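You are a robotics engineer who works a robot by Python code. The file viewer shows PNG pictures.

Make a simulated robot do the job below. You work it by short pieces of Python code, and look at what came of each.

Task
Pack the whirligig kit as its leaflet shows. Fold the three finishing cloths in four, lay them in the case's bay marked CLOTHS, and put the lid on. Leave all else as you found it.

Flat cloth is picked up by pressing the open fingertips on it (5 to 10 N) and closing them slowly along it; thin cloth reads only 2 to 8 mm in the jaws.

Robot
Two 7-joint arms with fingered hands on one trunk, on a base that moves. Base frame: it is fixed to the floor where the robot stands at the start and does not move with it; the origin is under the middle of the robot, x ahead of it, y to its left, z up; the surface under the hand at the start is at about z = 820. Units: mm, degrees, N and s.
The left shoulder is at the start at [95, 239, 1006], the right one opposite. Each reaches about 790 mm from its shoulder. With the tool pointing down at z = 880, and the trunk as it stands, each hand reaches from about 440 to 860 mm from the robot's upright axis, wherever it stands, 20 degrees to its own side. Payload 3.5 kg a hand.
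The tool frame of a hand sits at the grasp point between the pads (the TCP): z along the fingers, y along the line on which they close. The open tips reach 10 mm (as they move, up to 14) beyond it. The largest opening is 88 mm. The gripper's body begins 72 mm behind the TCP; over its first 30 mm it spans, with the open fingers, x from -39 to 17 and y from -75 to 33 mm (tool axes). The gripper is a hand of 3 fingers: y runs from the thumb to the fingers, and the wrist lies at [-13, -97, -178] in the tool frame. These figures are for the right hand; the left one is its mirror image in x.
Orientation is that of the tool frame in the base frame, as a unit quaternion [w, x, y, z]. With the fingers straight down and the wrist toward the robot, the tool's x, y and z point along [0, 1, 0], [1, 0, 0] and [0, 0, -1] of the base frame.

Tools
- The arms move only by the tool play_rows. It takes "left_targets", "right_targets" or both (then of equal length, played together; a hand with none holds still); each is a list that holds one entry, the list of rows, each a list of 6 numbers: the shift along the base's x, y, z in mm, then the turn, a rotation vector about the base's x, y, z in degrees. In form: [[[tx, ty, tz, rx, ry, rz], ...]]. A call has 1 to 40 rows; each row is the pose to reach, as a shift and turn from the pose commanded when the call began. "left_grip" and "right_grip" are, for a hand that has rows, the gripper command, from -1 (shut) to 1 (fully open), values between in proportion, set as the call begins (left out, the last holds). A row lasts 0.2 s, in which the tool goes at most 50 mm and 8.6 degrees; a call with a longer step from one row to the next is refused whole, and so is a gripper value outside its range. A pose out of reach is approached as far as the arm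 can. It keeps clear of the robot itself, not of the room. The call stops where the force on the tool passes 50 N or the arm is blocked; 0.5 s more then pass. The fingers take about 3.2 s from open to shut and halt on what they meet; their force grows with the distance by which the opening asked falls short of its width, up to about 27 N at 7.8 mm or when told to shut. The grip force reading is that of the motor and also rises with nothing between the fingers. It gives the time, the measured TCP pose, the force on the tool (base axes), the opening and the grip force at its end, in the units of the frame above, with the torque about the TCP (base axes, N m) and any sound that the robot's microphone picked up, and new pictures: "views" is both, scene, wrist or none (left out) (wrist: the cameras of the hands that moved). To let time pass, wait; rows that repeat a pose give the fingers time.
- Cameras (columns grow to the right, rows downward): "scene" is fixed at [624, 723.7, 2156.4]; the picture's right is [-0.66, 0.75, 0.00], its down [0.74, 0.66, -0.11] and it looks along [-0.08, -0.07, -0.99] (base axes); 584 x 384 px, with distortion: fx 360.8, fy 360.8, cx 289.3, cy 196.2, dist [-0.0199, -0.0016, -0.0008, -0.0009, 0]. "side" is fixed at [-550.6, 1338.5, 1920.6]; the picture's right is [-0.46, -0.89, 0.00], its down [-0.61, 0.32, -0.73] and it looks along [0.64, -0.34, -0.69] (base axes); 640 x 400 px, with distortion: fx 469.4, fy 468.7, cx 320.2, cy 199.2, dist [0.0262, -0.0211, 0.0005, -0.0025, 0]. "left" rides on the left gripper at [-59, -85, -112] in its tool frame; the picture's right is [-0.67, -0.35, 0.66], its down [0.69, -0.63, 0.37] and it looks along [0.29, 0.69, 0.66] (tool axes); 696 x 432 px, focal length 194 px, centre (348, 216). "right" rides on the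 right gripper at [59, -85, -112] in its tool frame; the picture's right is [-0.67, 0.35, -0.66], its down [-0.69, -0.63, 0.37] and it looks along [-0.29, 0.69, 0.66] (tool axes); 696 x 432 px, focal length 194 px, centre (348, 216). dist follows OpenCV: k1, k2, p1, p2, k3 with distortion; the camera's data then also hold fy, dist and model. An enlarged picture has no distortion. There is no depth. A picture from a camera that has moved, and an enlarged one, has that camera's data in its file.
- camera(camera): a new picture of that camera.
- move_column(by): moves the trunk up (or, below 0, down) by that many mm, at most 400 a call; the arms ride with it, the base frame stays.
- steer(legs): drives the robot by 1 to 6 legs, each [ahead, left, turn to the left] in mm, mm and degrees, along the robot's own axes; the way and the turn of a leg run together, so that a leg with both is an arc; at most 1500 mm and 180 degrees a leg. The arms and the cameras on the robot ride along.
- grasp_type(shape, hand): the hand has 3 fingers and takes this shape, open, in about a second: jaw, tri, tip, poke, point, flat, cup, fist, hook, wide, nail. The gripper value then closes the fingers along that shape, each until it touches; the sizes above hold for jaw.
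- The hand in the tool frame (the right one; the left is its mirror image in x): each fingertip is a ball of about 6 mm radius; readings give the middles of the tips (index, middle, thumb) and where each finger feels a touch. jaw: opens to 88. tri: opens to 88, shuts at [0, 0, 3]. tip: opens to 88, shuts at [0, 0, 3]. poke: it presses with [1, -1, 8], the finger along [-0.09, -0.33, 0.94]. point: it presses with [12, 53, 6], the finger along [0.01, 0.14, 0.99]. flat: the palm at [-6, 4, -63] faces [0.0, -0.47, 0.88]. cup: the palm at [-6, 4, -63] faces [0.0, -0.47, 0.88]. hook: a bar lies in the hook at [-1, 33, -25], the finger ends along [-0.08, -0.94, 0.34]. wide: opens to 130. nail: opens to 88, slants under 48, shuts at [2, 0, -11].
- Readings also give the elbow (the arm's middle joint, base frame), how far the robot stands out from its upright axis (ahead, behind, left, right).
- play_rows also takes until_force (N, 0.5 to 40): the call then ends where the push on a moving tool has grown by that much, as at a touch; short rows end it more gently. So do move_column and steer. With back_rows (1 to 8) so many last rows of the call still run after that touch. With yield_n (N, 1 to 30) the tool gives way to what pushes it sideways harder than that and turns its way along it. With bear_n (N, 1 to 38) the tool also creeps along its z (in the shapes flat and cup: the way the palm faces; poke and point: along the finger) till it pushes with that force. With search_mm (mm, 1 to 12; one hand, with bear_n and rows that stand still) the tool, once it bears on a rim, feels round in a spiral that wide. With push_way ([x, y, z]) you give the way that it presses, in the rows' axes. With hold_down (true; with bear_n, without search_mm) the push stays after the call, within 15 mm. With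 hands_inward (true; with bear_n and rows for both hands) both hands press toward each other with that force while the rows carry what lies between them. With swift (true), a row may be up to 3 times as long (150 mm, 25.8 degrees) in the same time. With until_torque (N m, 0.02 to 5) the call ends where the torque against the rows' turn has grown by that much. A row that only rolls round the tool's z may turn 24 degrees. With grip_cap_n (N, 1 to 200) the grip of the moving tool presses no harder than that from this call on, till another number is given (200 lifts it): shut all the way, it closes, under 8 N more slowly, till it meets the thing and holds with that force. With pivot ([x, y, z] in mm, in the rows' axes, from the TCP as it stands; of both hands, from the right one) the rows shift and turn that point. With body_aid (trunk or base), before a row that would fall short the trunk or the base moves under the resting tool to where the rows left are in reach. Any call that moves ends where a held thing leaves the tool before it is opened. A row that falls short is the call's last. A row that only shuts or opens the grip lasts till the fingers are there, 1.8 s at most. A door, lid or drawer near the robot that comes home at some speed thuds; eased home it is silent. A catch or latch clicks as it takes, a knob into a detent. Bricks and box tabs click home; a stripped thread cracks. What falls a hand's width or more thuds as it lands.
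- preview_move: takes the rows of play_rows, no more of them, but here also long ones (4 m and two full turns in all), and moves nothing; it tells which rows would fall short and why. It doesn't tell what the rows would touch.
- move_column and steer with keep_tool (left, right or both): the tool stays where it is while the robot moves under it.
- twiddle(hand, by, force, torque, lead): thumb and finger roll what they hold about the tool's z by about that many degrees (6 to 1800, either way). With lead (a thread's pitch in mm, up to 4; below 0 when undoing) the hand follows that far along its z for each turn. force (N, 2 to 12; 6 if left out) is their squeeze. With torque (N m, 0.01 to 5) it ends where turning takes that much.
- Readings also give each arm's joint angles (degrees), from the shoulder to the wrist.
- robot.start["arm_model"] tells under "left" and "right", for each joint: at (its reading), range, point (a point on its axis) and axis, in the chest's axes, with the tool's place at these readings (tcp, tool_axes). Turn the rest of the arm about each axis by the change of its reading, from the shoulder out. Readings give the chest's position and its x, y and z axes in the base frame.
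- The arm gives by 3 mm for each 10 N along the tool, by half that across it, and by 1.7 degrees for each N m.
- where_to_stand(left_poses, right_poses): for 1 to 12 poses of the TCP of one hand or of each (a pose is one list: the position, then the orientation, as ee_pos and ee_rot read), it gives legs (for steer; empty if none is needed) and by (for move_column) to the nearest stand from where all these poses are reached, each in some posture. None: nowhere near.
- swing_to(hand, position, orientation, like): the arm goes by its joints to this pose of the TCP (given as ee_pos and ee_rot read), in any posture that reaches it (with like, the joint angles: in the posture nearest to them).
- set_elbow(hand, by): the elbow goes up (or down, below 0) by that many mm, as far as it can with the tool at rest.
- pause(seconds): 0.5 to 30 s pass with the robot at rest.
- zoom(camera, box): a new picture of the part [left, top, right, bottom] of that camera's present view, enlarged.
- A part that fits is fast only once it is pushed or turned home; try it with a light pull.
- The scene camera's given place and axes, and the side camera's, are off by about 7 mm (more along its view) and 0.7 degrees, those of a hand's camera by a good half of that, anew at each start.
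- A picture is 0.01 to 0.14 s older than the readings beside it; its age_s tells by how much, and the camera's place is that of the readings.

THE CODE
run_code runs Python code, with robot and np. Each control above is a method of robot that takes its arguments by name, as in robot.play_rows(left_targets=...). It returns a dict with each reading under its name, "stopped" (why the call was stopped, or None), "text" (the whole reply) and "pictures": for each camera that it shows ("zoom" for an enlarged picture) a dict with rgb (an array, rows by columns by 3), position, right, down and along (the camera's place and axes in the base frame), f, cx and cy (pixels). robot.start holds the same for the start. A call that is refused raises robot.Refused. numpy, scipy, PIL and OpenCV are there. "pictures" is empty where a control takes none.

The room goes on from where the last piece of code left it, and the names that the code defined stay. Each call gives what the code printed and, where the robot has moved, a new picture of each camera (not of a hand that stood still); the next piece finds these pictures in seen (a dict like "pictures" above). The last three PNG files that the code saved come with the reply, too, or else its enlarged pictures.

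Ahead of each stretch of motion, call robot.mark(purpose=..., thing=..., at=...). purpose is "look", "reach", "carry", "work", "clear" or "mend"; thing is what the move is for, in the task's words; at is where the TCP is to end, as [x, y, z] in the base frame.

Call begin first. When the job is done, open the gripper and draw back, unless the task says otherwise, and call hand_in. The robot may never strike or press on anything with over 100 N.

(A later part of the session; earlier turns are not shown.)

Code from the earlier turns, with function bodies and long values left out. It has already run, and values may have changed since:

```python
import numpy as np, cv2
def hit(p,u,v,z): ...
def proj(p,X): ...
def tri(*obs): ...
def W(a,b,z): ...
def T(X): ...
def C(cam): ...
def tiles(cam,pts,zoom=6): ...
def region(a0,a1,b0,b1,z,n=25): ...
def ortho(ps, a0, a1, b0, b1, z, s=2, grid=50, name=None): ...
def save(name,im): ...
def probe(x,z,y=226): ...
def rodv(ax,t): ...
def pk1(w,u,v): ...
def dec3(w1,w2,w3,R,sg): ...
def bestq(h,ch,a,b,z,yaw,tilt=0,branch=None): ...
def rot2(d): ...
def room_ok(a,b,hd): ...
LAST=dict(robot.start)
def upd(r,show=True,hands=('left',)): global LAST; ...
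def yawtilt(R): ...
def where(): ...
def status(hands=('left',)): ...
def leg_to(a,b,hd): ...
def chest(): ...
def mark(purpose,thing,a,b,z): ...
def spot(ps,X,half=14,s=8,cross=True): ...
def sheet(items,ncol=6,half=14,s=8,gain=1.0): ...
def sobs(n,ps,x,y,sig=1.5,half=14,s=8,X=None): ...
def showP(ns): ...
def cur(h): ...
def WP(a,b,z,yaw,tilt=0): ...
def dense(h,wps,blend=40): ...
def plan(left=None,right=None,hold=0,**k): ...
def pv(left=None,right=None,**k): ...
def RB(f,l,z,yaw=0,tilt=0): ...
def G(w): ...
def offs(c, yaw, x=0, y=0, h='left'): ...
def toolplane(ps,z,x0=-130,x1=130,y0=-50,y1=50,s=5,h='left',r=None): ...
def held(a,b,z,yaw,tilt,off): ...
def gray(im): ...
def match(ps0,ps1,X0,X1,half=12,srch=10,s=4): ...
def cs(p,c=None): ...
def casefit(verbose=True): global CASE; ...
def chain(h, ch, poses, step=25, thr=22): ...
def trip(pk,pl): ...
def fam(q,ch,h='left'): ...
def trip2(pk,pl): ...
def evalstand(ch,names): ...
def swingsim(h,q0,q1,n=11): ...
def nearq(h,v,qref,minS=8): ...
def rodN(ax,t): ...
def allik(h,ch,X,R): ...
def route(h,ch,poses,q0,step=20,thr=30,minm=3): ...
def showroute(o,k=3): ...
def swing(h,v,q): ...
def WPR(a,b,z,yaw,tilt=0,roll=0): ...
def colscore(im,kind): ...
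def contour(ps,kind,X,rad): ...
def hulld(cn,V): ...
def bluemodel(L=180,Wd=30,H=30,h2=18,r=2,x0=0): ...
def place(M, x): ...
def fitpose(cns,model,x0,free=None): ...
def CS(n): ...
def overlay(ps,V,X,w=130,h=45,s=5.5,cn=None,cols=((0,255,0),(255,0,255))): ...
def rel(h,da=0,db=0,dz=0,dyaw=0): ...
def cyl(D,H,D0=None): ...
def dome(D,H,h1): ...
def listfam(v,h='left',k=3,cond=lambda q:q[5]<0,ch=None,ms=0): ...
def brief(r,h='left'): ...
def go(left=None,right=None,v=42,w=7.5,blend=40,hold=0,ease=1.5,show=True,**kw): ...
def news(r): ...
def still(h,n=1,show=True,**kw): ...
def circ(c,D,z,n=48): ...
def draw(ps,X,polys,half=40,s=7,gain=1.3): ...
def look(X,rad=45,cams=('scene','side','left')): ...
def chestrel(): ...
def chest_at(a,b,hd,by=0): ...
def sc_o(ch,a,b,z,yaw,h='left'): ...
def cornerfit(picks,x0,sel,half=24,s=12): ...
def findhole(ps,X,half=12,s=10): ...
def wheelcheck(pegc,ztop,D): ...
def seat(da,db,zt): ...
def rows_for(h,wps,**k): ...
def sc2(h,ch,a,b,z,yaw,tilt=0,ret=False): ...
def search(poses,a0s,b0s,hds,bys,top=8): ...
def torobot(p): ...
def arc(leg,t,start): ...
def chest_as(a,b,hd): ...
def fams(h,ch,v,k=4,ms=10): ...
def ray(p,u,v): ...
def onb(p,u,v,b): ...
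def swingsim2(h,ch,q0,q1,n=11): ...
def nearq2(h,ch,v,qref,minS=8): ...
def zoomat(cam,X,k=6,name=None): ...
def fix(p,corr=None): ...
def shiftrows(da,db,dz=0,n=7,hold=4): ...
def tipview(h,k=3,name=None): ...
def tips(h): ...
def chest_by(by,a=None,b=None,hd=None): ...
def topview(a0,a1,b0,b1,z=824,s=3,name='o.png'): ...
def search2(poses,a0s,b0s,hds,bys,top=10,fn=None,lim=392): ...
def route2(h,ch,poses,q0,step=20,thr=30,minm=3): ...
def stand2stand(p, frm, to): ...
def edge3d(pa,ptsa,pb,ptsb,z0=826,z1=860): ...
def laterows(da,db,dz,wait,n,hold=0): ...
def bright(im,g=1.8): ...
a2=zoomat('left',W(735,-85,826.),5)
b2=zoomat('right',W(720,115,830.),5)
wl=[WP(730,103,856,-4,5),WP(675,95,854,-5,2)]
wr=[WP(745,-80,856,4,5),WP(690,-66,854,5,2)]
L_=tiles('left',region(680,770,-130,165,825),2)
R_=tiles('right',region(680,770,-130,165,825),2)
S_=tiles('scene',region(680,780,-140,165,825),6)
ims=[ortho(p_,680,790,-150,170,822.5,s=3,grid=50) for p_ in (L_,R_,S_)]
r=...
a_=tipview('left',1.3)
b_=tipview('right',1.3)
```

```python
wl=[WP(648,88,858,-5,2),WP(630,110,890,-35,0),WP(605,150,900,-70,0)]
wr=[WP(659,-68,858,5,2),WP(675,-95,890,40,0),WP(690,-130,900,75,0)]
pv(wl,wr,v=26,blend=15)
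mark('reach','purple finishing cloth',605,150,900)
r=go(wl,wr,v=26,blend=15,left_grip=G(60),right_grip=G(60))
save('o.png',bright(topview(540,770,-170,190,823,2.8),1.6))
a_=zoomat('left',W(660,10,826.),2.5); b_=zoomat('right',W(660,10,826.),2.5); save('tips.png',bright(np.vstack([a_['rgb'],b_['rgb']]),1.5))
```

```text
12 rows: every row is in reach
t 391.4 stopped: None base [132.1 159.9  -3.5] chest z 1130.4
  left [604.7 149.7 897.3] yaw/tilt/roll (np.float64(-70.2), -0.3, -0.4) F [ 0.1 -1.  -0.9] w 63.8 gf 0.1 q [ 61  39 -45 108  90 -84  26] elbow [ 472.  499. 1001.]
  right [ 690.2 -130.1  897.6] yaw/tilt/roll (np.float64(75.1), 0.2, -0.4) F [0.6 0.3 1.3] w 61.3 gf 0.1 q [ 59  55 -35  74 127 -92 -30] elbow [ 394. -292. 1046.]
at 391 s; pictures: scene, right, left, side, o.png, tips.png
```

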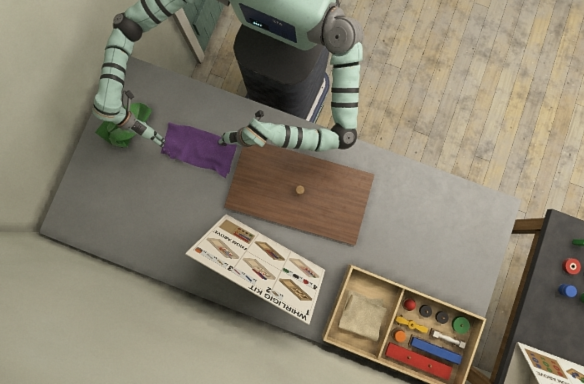

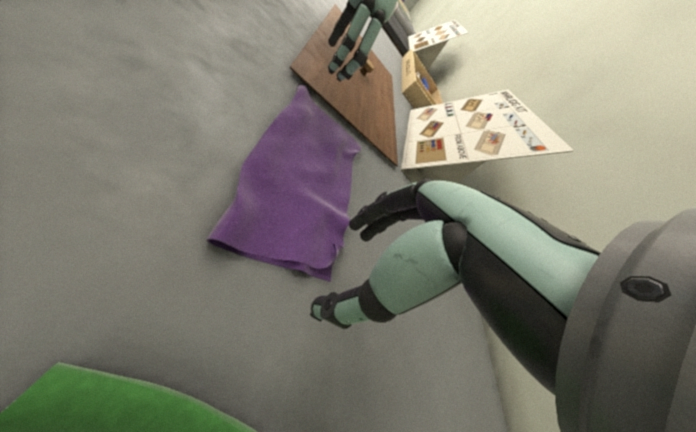

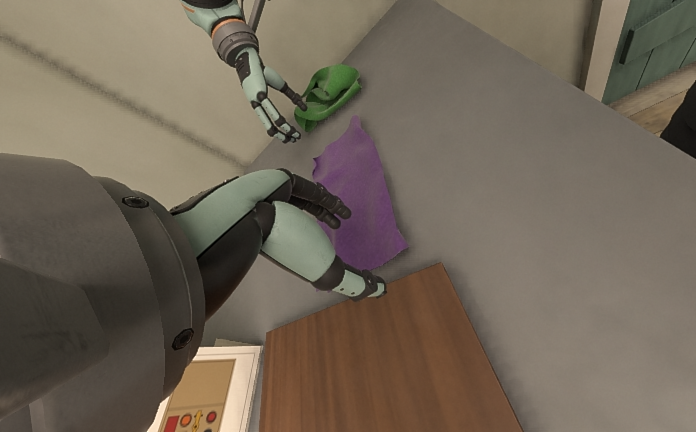

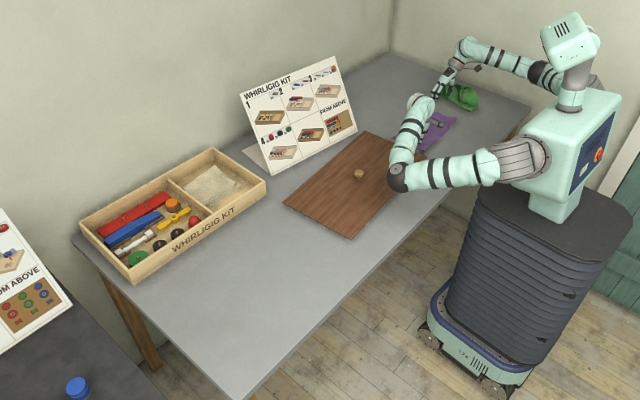

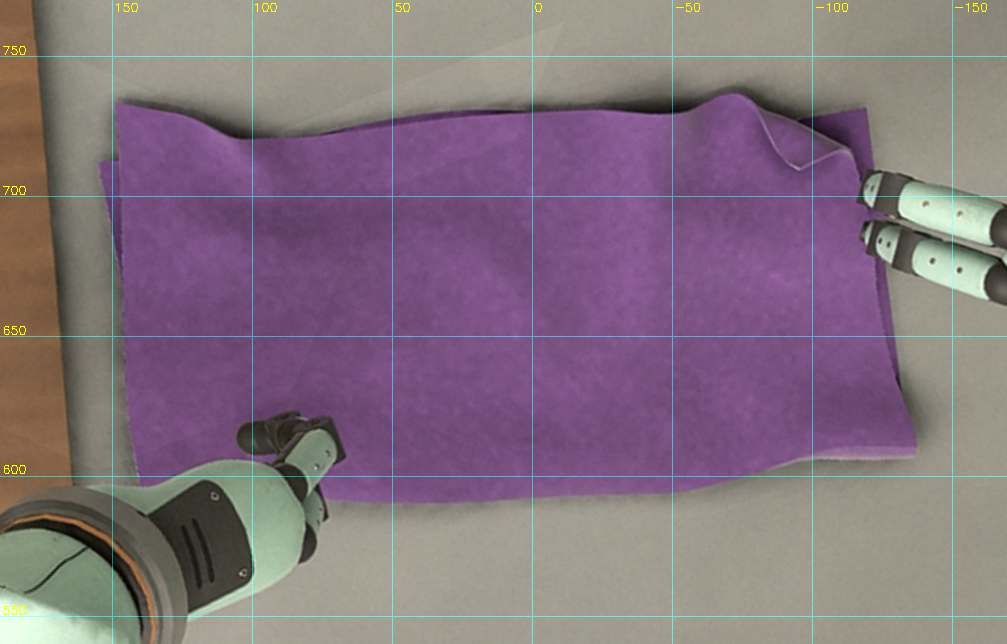

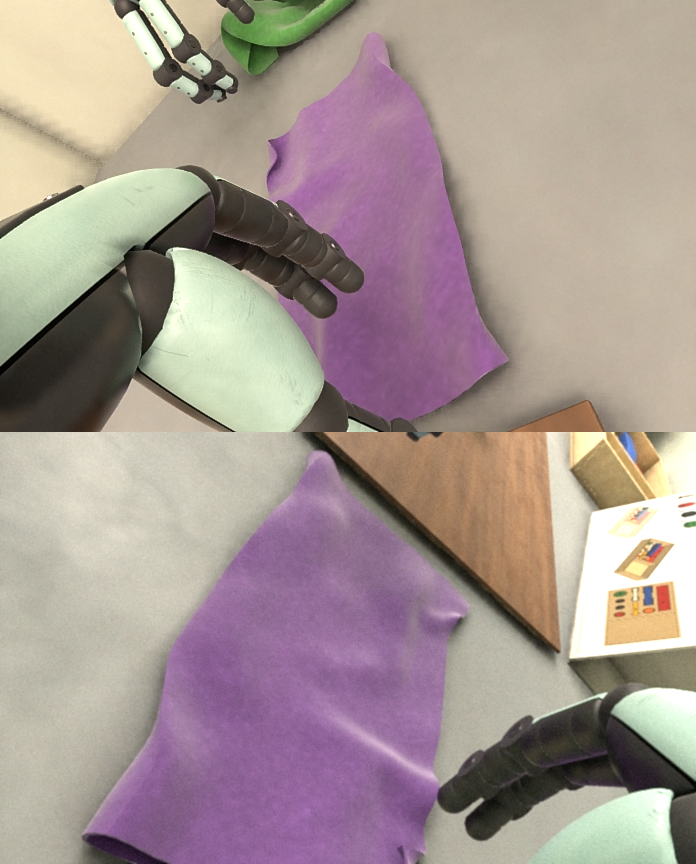

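```python
a_=zoomat('right',W(715,-95,828.),6); c_=zoomat('scene',W(715,-95,828.),12); l_=zoomat('left',W(715,-95,828.),9)
save('t1.png',bright(a_['rgb'],1.6)); save('t2.png',bright(c_['rgb'],1.8)); save('t3.png',bright(l_['rgb'],1.8))
for z in(823,830,838): print(z,proj(a_,hit(c_,*proj(c_,W(710,-96,823.)),z)))
ch=chest()
for y in (75,85,92): print(y,[round(bestq('right',ch,a,b,z,y)[0]) for a,b,z in[(708,14,829),(708,14,965),(690,-60,835)]],[round(bestq('left',ch,a,b,z,-y)[0]) for a,b,z in[(612,6,829),(612,6,965),(594,-68,835)]])
```

```text
823 [309.4 218.4]
830 [337.5 197.2]
838 [370.4 172.5]
75 [60, 56, 67] [46, 53, 33]
85 [57, 68, 66] [45, 50, 32]
92 [49, 61, 59] [44, 48, 30]
at 391 s; pictures: t1.png, t2.png, t3.png
```

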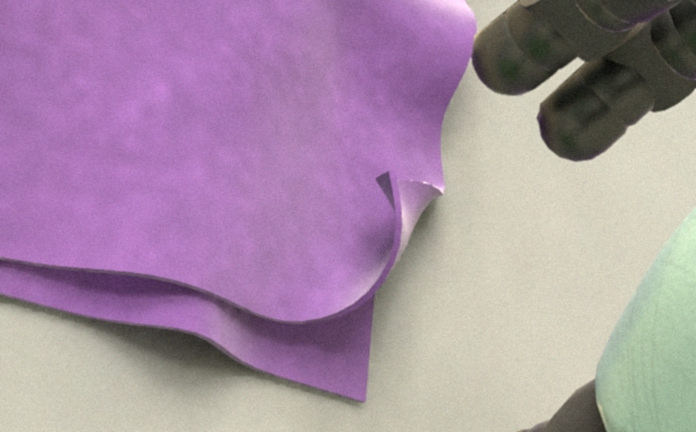

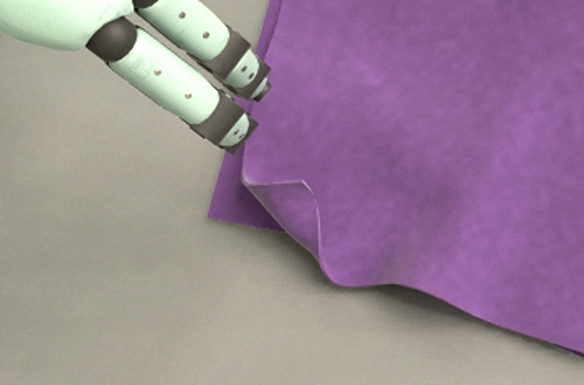

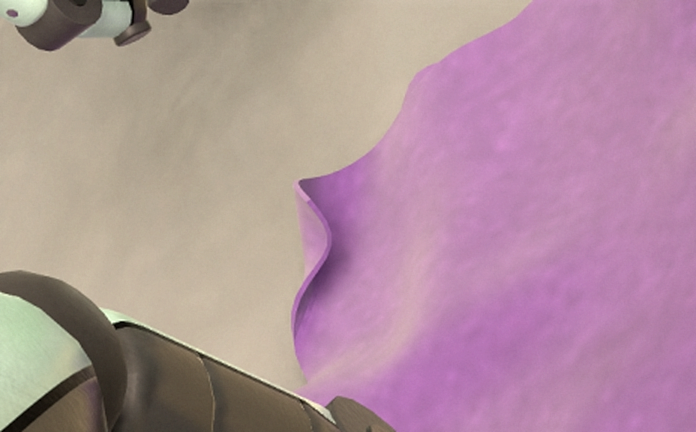

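```python
FR=np.array([-2,26.3,3.])
wl=[WP(612,40,880,-85),WP(614,0,858,-88),WP(614,0,835,-88)]
wr=[held(696,-74,870,75,-10,FR),held(697,-76,832,75,-12,FR)]
pv(wl,wr,v=22,blend=12)
mark('reach','purple finishing cloth',614,0,831)
r=go(wl,wr,v=22,blend=12,left_grip=G(40),right_grip=G(40))
r=still('left',3,bear_n=7); print(tips('left'),tips('right'))
wr=[held(706,-84,829.3,75,-12,FR),held(728,-104,828.8,75,-12,FR),held(748,-120,828.8,75,-12,FR),held(750,-118,850,77,-10,FR),WP(712,-70,880,88)]
pv(None,wr,v=11,blend=4);
```

```text
10 rows: every row is in reach
t 393.9 stopped: None base [132.1 159.9  -3.5] chest z 1130.4
  left [613.8  -0.1 834.7] yaw/tilt/roll (np.float64(-88.1), -0.5, 0.2) F [-1.  -0.7 -0.9] w 39.2 gf 0.0 q [ 69  12 -52  73  89 -76  -2] elbow [486. 351. 989.]
  right [688.1 -99.5 840.2] yaw/tilt/roll (np.float64(75.1), -12.1, 0.2) F [-0.1 -0.4  0. ] w 39.5 gf 0.1 q [ 62  49 -44  74 114 -91 -23] elbow [ 415. -263. 1033.]
t 395.0 stopped: None base [132.1 159.9  -3.5] chest z 1130.5
  left [613.3  -0.6 831.1] yaw/tilt/roll (np.float64(-88.0), -0.1, 0.1) F [-0.2 -1.4  7.8] w 40.3 gf 0.0 q [ 68  11 -52  73  88 -76  -2] elbow [485. 350. 986.]
[[609.6 -27.1 828.4]
 [623.4 -26.3 828.1]
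 [612.8  26.4 829. ]] [[ 689.9  -74.1  830.4]
 [ 704.9  -78.   832.5]
 [ 681.1 -126.1  842.9]]
17 rows: every row is in reach
at 395 s; pictures: scene, right, left, side
```

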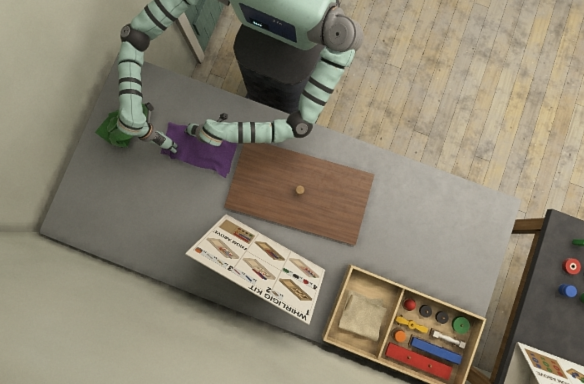

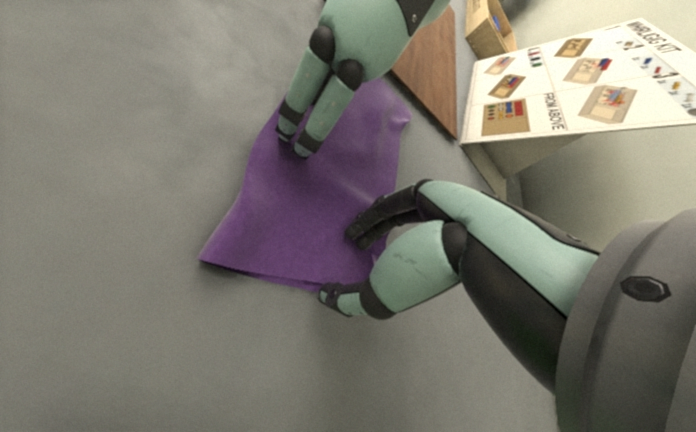

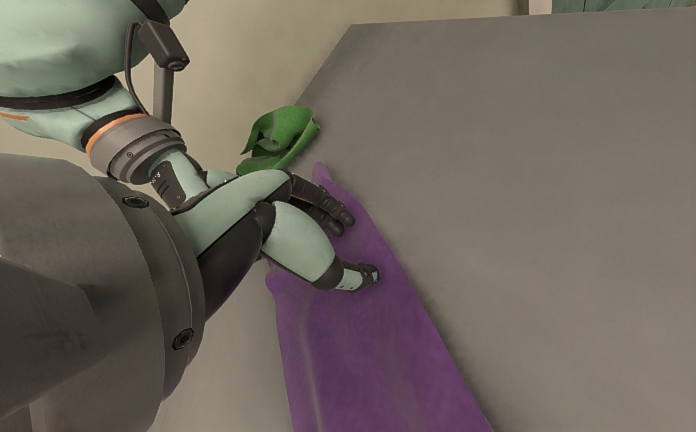

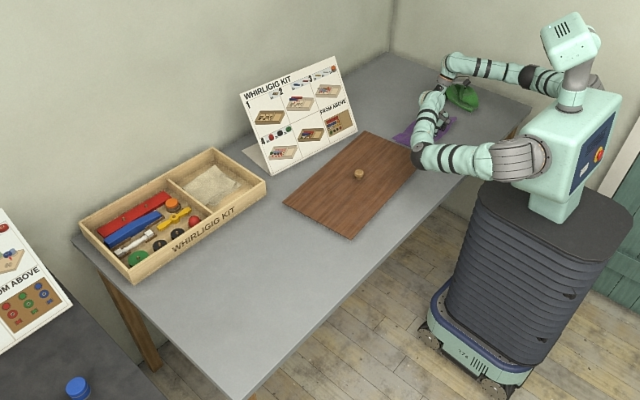

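```python
wr=[held(706,-84,830.6,75,-12,FR),held(728,-104,830.2,75,-12,FR),held(750,-122,830.2,75,-12,FR),held(750,-120,850,77,-10,FR),WP(715,-70,880,88),WP(708,7,868,93)]
pv(None,wr,v=15,blend=4)
mark('mend','purple finishing cloth',708,7,868)
r=go(None,wr,v=15,blend=4); news(r); status(['left'])
save('o.png',bright(topview(540,790,-170,190,823,2.8),1.6))
save('t1.png',bright(zoomat('right',W(700,-80,826.),2)['rgb'],1.5)); save('t2.png',bright(zoomat('side',W(690,-40,850.),5)['rgb'],1.3))
```

```text
18 rows: every row is in reach
t 399.1 stopped: None base [132.1 159.9  -3.5] chest z 1130.5
  right [707.7   7.4 868.7] yaw/tilt/roll (np.float64(92.8), -0.1, 0.2) F [-0.3 -1.2  0.6] w 39.5 gf 0.0 q [ 69  35 -40  61 123 -98 -36] elbow [ 456. -193. 1029.]
t 399.1 stopped: None base [132.1 159.9  -3.5] chest z 1130.5
  left [613.3  -0.2 831.3] yaw/tilt/roll (np.float64(-88.1), 0.0, 0.2) F [-0.8 -1.7  6.8] w 40.3 gf 0.1 q [ 68  11 -52  73  88 -76  -2] elbow [485. 350. 986.]
at 399 s; pictures: scene, right, side, o.png, t1.png, t2.png
```

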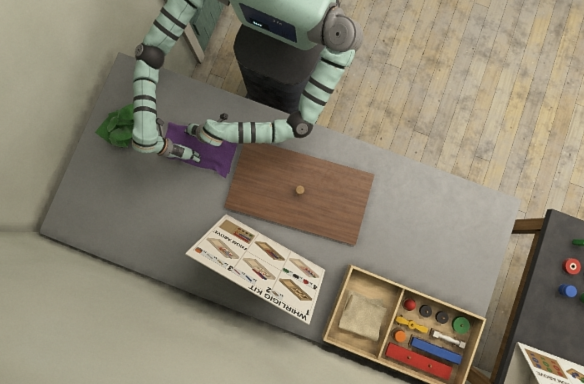

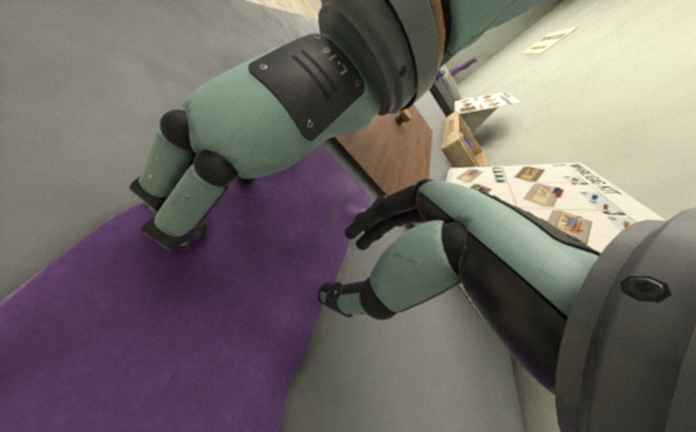

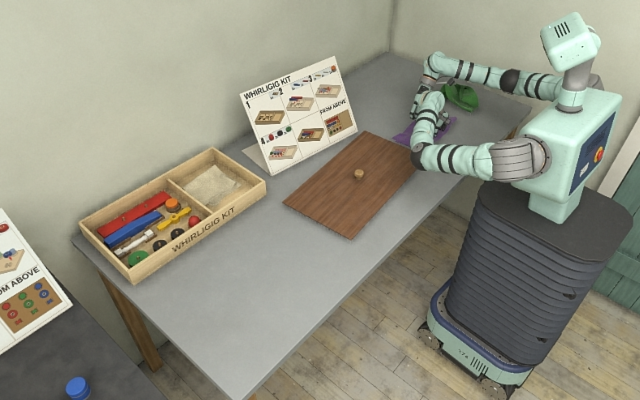

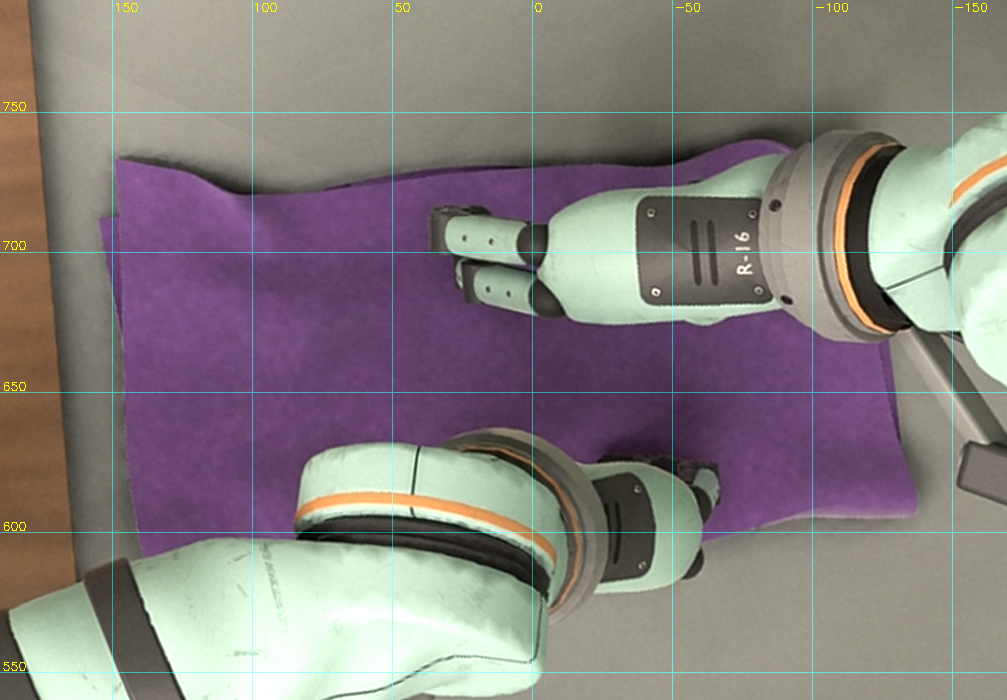

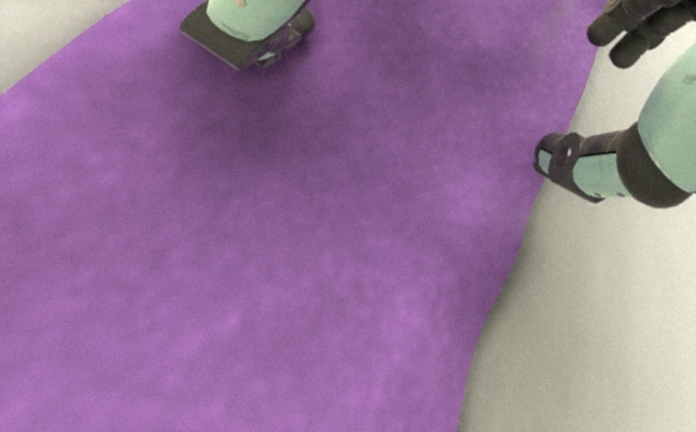

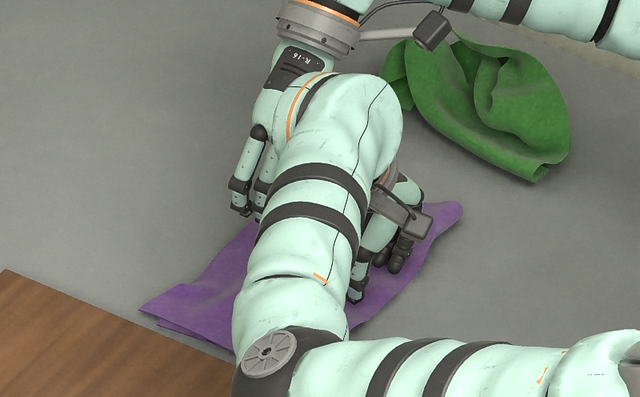

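```python
pv(None,[WP(708,7,835,93)],v=14)
mark('reach','purple finishing cloth',708,7,831)
r=go(None,[WP(708,7,835,93)],v=14,until_force=12)
mark('work','purple finishing cloth',708,7,831)
still(['left','right'],3,bear_n=7); print(tips('left'),tips('right'))
r=still(['left','right'],10,left_grip=-1,right_grip=-1,bear_n=7,grip_cap_n=7); print(r['left_fingertips'],r['right_fingertips'])
save('o.png',bright(topview(540,790,-170,190,823,2.8),1.6))
a_=tipview('left',1.6); b_=tipview('right',1.6); save('tips.png',bright(np.vstack([a_['rgb'],b_['rgb']]),1.5))
```

```text
4 rows: every row is in reach
t 400.8 stopped: None base [132.1 159.9  -3.5] chest z 1130.5
  right [708.3   7.  834.7] yaw/tilt/roll (np.float64(93.3), 0.1, -0.2) F [ 0.7 -0.9  0.8] w 39.5 gf 0.1 q [ 66  32 -40  58 120 -96 -42] elbow [ 453. -185. 1014.]
t 401.9 stopped: None base [132.1 159.9  -3.5] chest z 1130.5
  left [613.1   0.2 831. ] yaw/tilt/roll (np.float64(-88.0), -0.1, 0.1) F [-0.9 -1.3  6.8] w 40.3 gf 0.0 q [ 68  11 -52  73  88 -76  -2] elbow [485. 350. 986.]
  right [708.4   7.3 831. ] yaw/tilt/roll (np.float64(93.1), 0.2, -0.3) F [ 0.9 -2.3  5.4] w 40.0 gf 0.1 q [ 66  32 -40  57 120 -96 -43] elbow [ 452. -184. 1012.]
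[[609.4 -26.2 828.3]
 [623.2 -25.5 828. ]
 [611.6  26.9 828.9]] [[702.   32.7 827.5]
 [716.5  32.5 828.1]
 [709.5 -20.1 827.7]]
t 406.3 stopped: None base [132.1 159.9  -3.5] chest z 1130.5
  left [613.4  -0.3 831. ] yaw/tilt/roll (np.float64(-88.0), -0.5, 0.3) F [ 1.9 -1.3  6.9] w 0.0 gf 7.0 q [ 69  11 -52  72  88 -76  -2] elbow [485. 349. 987.]
  right [707.8   7.  831. ] yaw/tilt/roll (np.float64(93.1), 0.0, -0.4) F [-2.7 -3.1  6.9] w 0.6 gf 6.4 q [ 66  32 -40  58 120 -96 -42] elbow [ 452. -184. 1012.]
[[-4.7, 0.7, 2.5], [9.4, 3.7, 2.9], [4.3, -10.4, 2.2]] [[3.4, 1.2, 4.2], [-9.3, 2.4, 2.2], [0.0, -13.4, 2.7]]
at 406 s; pictures: scene, right, left, side, o.png, tips.png
```

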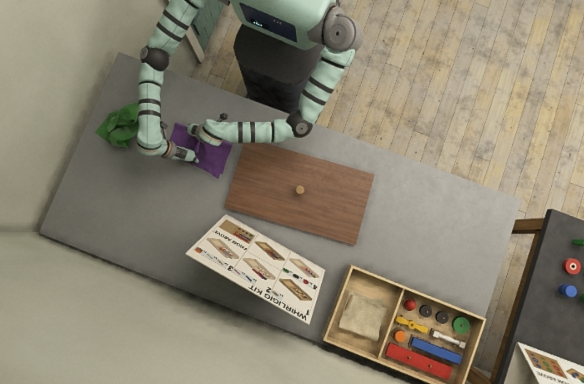

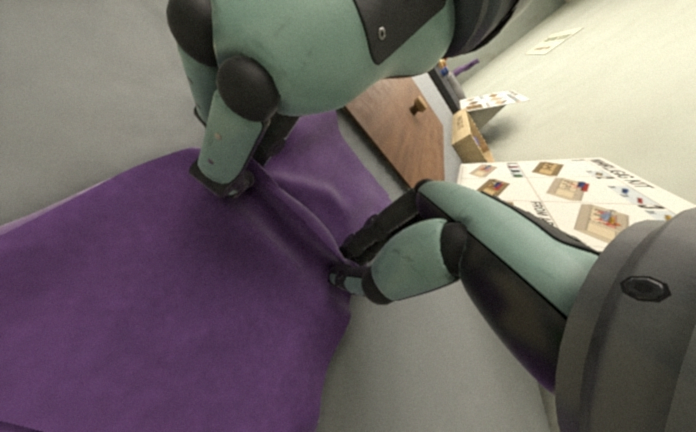

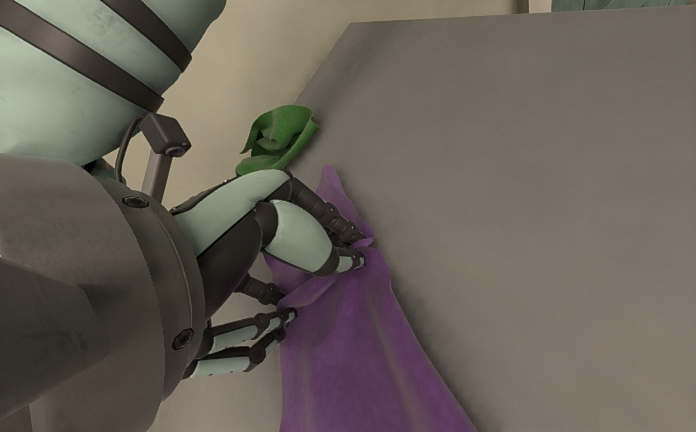

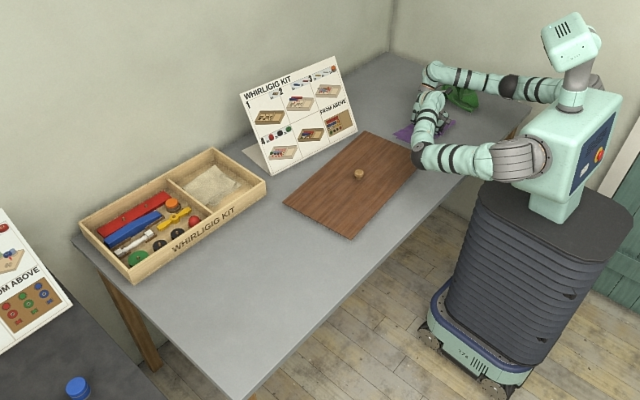

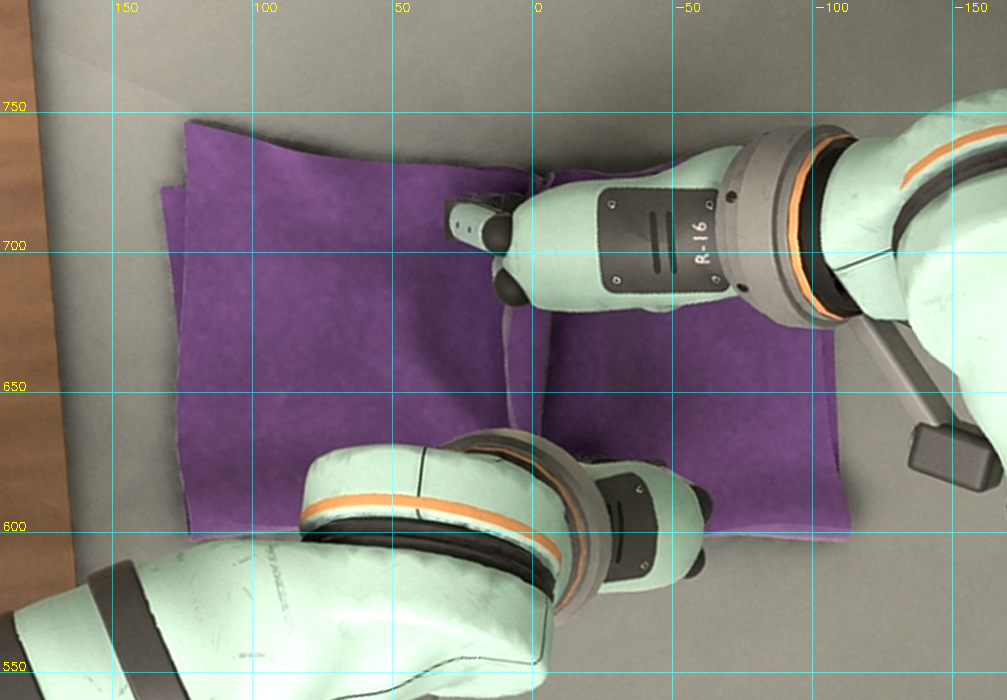

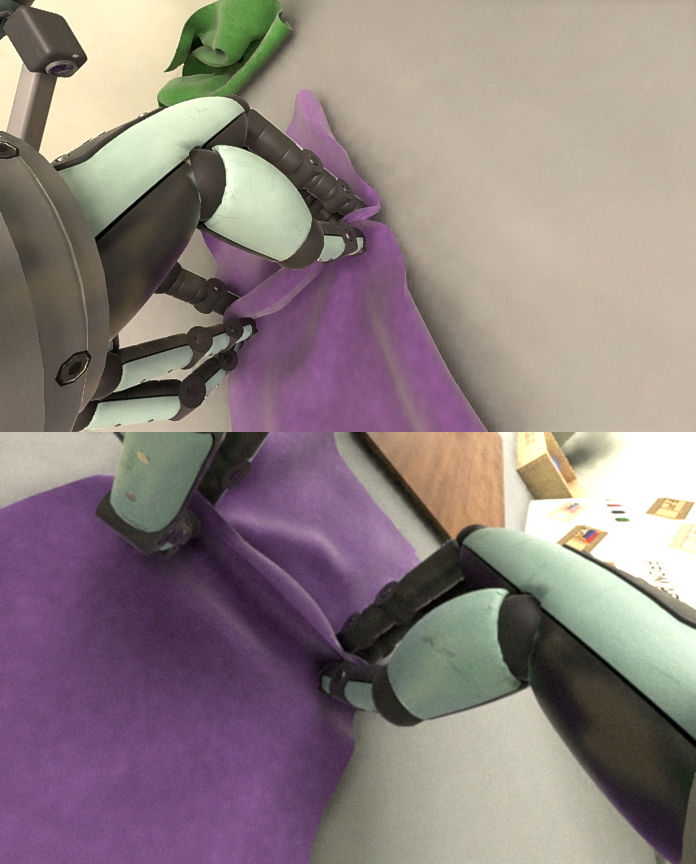

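```python
def pair(da,db,z): return WP(613.4+da,-0.3+db,z,-88),WP(708+da,7+db,z,93)
pts=[(-3,10,870),(-12,55,925),(-20,100,957)]
wl=[pair(*p)[0] for p in pts]; wr=[pair(*p)[1] for p in pts]
pts2=[(-22,70,950),(-24,35,928),(-25,0,888),(-25,-32,852),(-25,-48,842)]
pv(wl+[pair(*p)[0] for p in pts2],wr+[pair(*p)[1] for p in pts2],v=20,blend=20)
mark('work','purple finishing cloth',588,-48,842)
r=go(wl,wr,v=22,blend=20); print(r['left_fingertips'],r['right_fingertips'])
a_=tipview('left',1.2); b_=tipview('right',1.2); save('tips.png',bright(np.vstack([a_['rgb'],b_['rgb']]),1.5))
save('t2.png',bright(zoomat('side',W(640,100,890.),5)['rgb'],1.3)); save('o.png',bright(topview(540,790,-100,190,823,2.5),1.6))
```

```text
19 rows: every row is in reach
t 408.9 stopped: None base [132.1 159.9  -3.5] chest z 1130.4
  left [593.8 100.8 953.4] yaw/tilt/roll (np.float64(-88.0), 0.1, -0.1) F [ 2.  -1.  -2.1] w 0.0 gf 7.8 q [ 72  33 -46 100 106 -88  14] elbow [ 504.  454. 1041.]
  right [688.9 107.2 954.5] yaw/tilt/roll (np.float64(93.1), -0.1, 0.2) F [-3.6  0.9 -0.8] w 0.0 gf 6.6 q [ 79  30 -44  70 124 -98 -18] elbow [ 481. -158. 1068.]
[[-5.8, -0.1, 3.4], [9.8, 3.5, 3.5], [3.8, -10.0, 2.8]] [[3.9, 1.6, 4.1], [-9.1, 1.5, 3.0], [0.5, -11.9, 2.7]]
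at 410 s; pictures: scene, right, left, side, tips.png, t2.png, o.png
```

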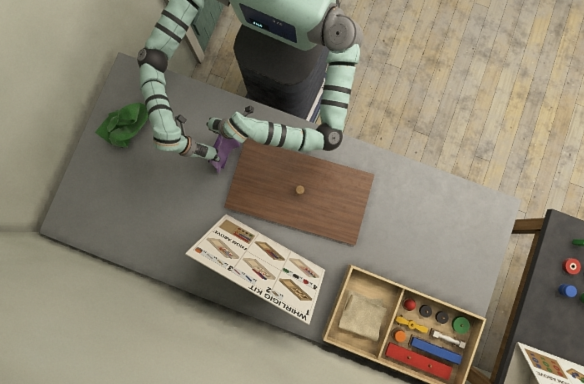

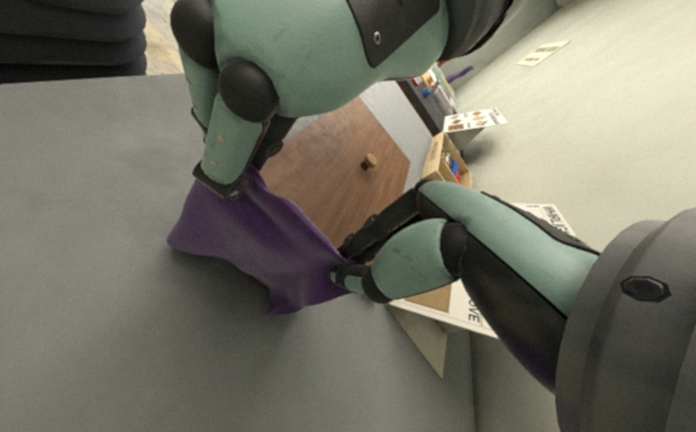

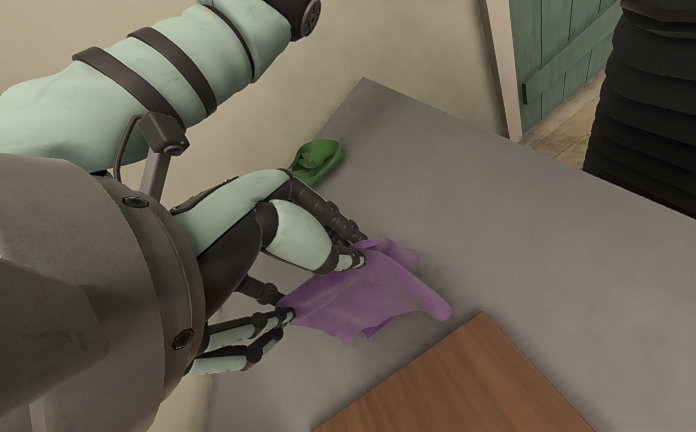

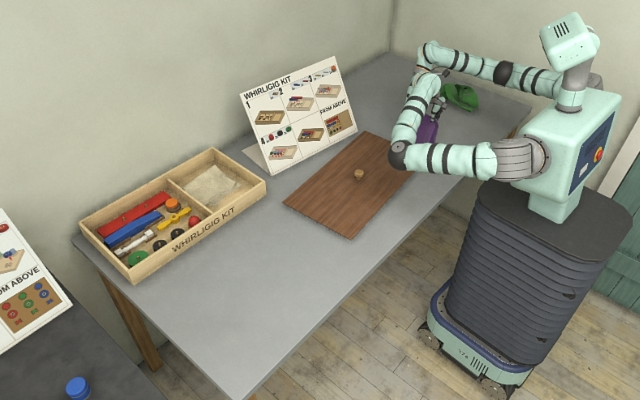

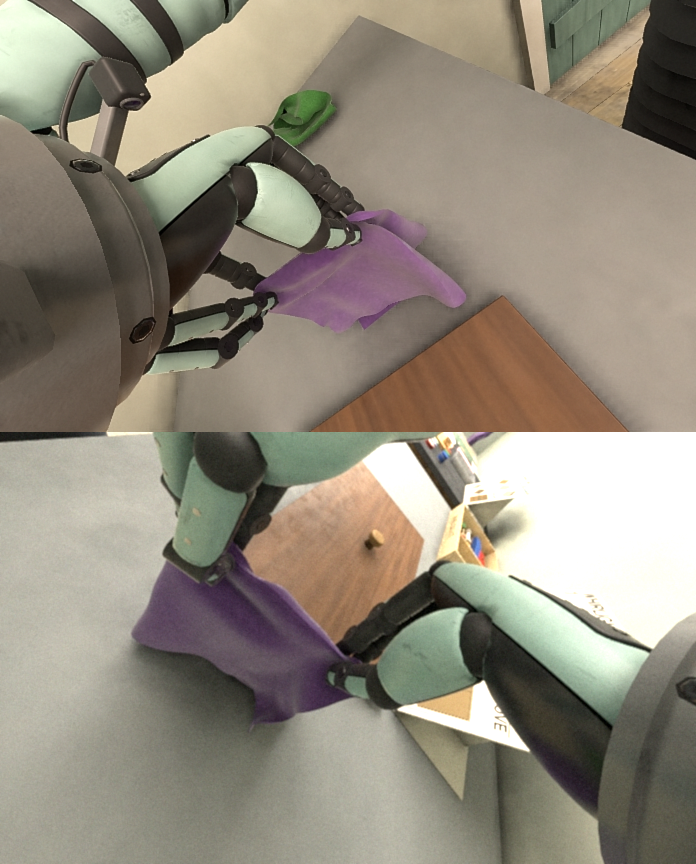

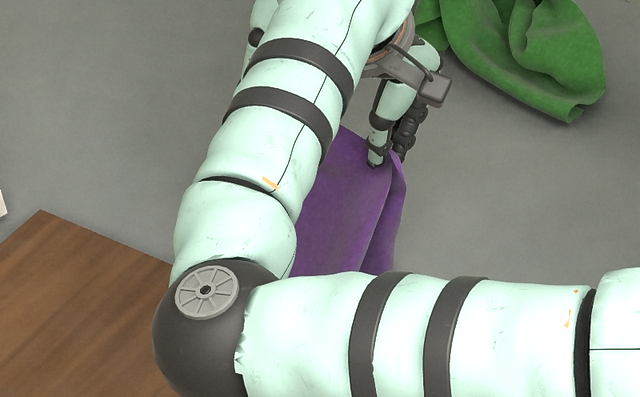

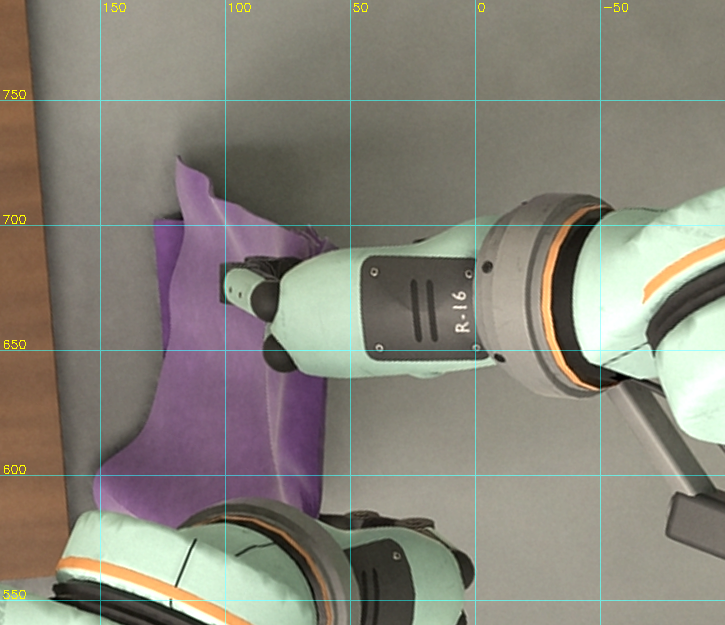

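```python
a_=zoomat('left',W(590,85,880.),3); b_=zoomat('right',W(620,85,860.),2)
save('t1.png',bright(a_['rgb'],1.5)); save('t2.png',bright(b_['rgb'],1.7))
a1=tipview('left',1.2); b1=tipview('right',1.2)
X=tri((a1,425,232),(b1,133,635-432)); print(T(X[0]),X[1])
for z in (825,835,845,855): print(z,T(hit(b1,135,205,z)),T(hit(b1,252,298,z)),T(hit(a1,425,232,z)))
```

```text
[585.5  76.8 813.6] [3.0, 3.0]
825 [587.3  72.7 825. ] [707.5  72.1 825. ] [585.6  83.6 825. ]
835 [589.3  70.6 835. ] [704.4  70.1 835. ] [583.4  88.  835. ]
845 [591.3  68.6 845. ] [701.3  68.  845. ] [581.3  92.4 845. ]
855 [593.3  66.5 855. ] [698.2  66.  855. ] [579.2  96.8 855. ]
at 410 s; pictures: t1.png, t2.png
```

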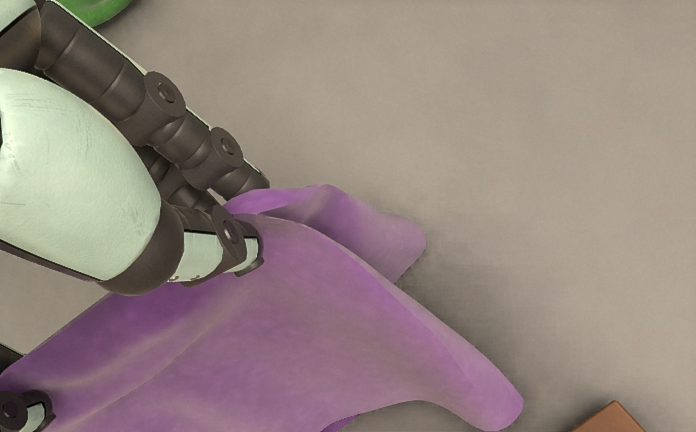

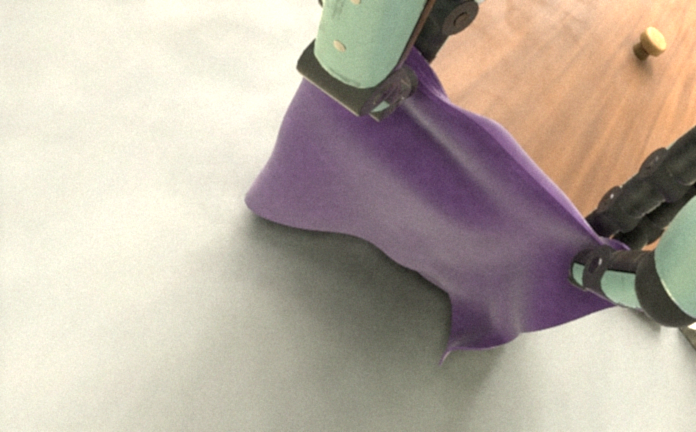

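```python
pts=[(-20,104,976)]
r=go([pair(*p)[0] for p in pts],[pair(*p)[1] for p in pts],v=14)
a_=tipview('left',1.6); b_=zoomat('right',W(630,90,880.),2)
save('t1.png',bright(a_['rgb'],1.5)); save('t2.png',bright(b_['rgb'],1.7))
save('o.png',bright(topview(540,790,-100,190,850,2.5),1.6))
```

```text
t 411.6 stopped: None base [132.1 159.9  -3.5] chest z 1130.4
  left [592.9 103.1 976. ] yaw/tilt/roll (np.float64(-88.0), 0.1, -0.1) F [ 3.3 -0.1 -2.4] w 0.0 gf 7.3 q [ 75  34 -46 101 109 -90  16] elbow [ 509.  455. 1057.]
  right [687.4 110.6 976.2] yaw/tilt/roll (np.float64(92.6), 0.1, -0.1) F [-1.3 -1.  -0.7] w 0.0 gf 7.1 q [ 80  31 -43  71 125 -99 -16] elbow [ 483. -159. 1079.]
at 412 s; pictures: scene, right, left, side, t1.png, t2.png, o.png
```

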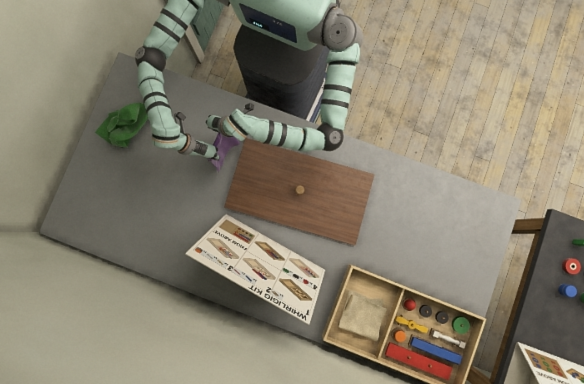

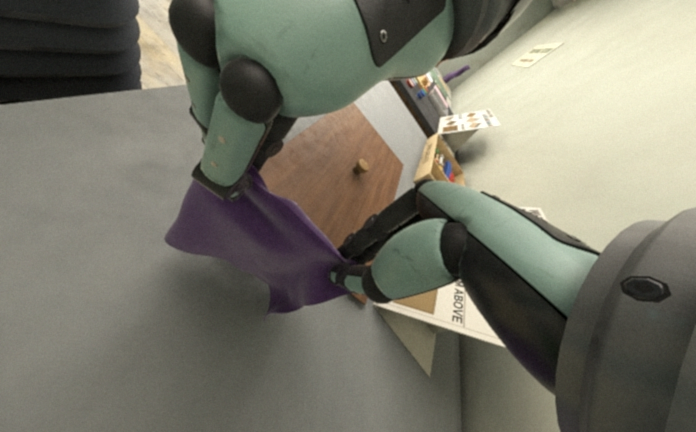

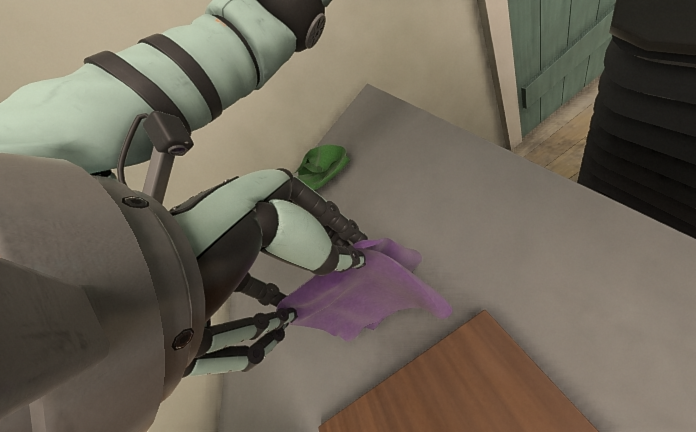

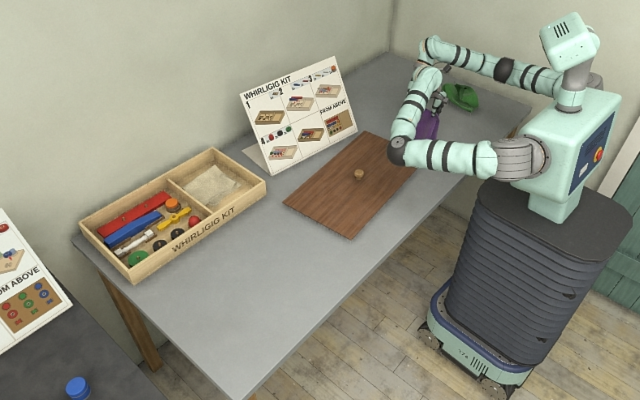

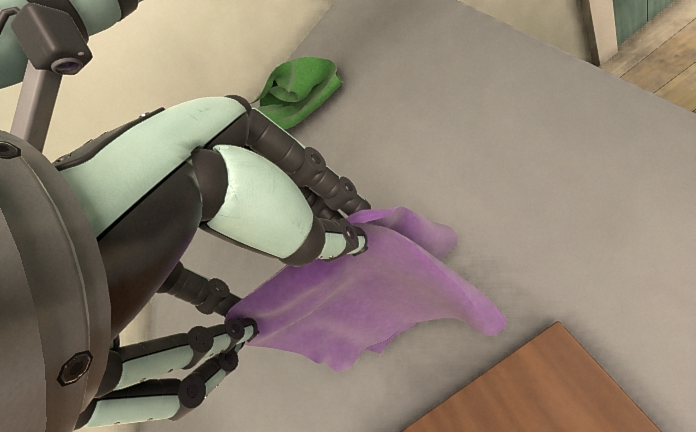

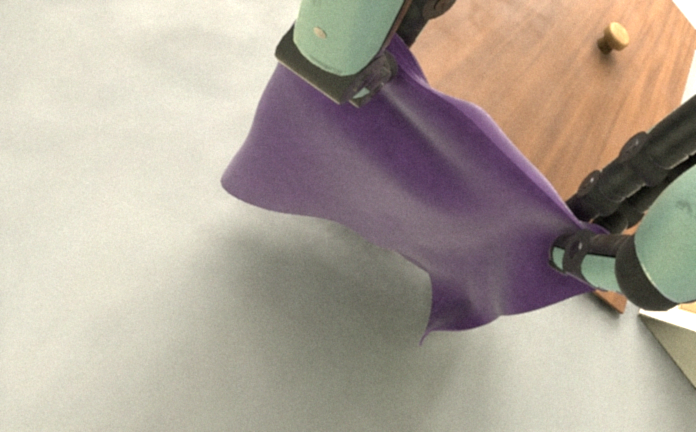

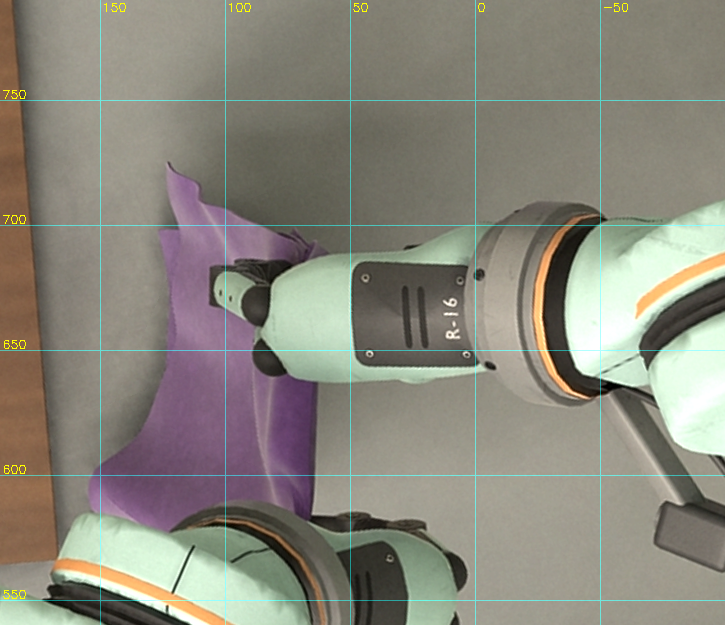

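```python
pts=[(-70,122,972),(-92,125,960),(-95,100,945),(-95,15,929),(-95,-20,905),(-95,-55,872),(-95,-82,848),(-95,-97,842)]
wl=[pair(*p)[0] for p in pts]; wr=[pair(*p)[1] for p in pts]
o=route2('left',chest(),[(593,103,976,-88)]+[(613.4+p[0],p[1],p[2],-88) for p in pts],LAST['left_joint angles']); showroute(o,4)
print(bestq('left',chest(),565,-100,831,-88,-4)[0],bestq('left',chest(),565,-85,831,-88,-4)[0])
pv(wl,wr,v=22,blend=12);
```

```text
[593. 103. 976. -88.   0.] [ 76.  36. -47. 100. 110. -88.  14.] [ 512.  457. 1062.]
   [518. 100. 945. -88.   0.] [ 70.  36. -50. 117. 100. -87.  27.] [ 499.  468. 1031.]
   [518.  15. 929. -88.   0.] [ 75.  21. -55. 103.  92. -84.  28.] [ 509.  388. 1028.]
   [518. -55. 872. -88.   0.] [ 75.   9. -62.  87.  84. -75.  22.] [ 495.  325. 1011.]
   [518. -97. 842. -88.   0.] [ 76.   1. -64.  74.  81. -68.  16.] [ 480.  283. 1008.]
  lowest elbow 1007
23.141392934860505 26.677251228924206
17 rows: every row is in reach
at 412 s; pictures: scene, side
```

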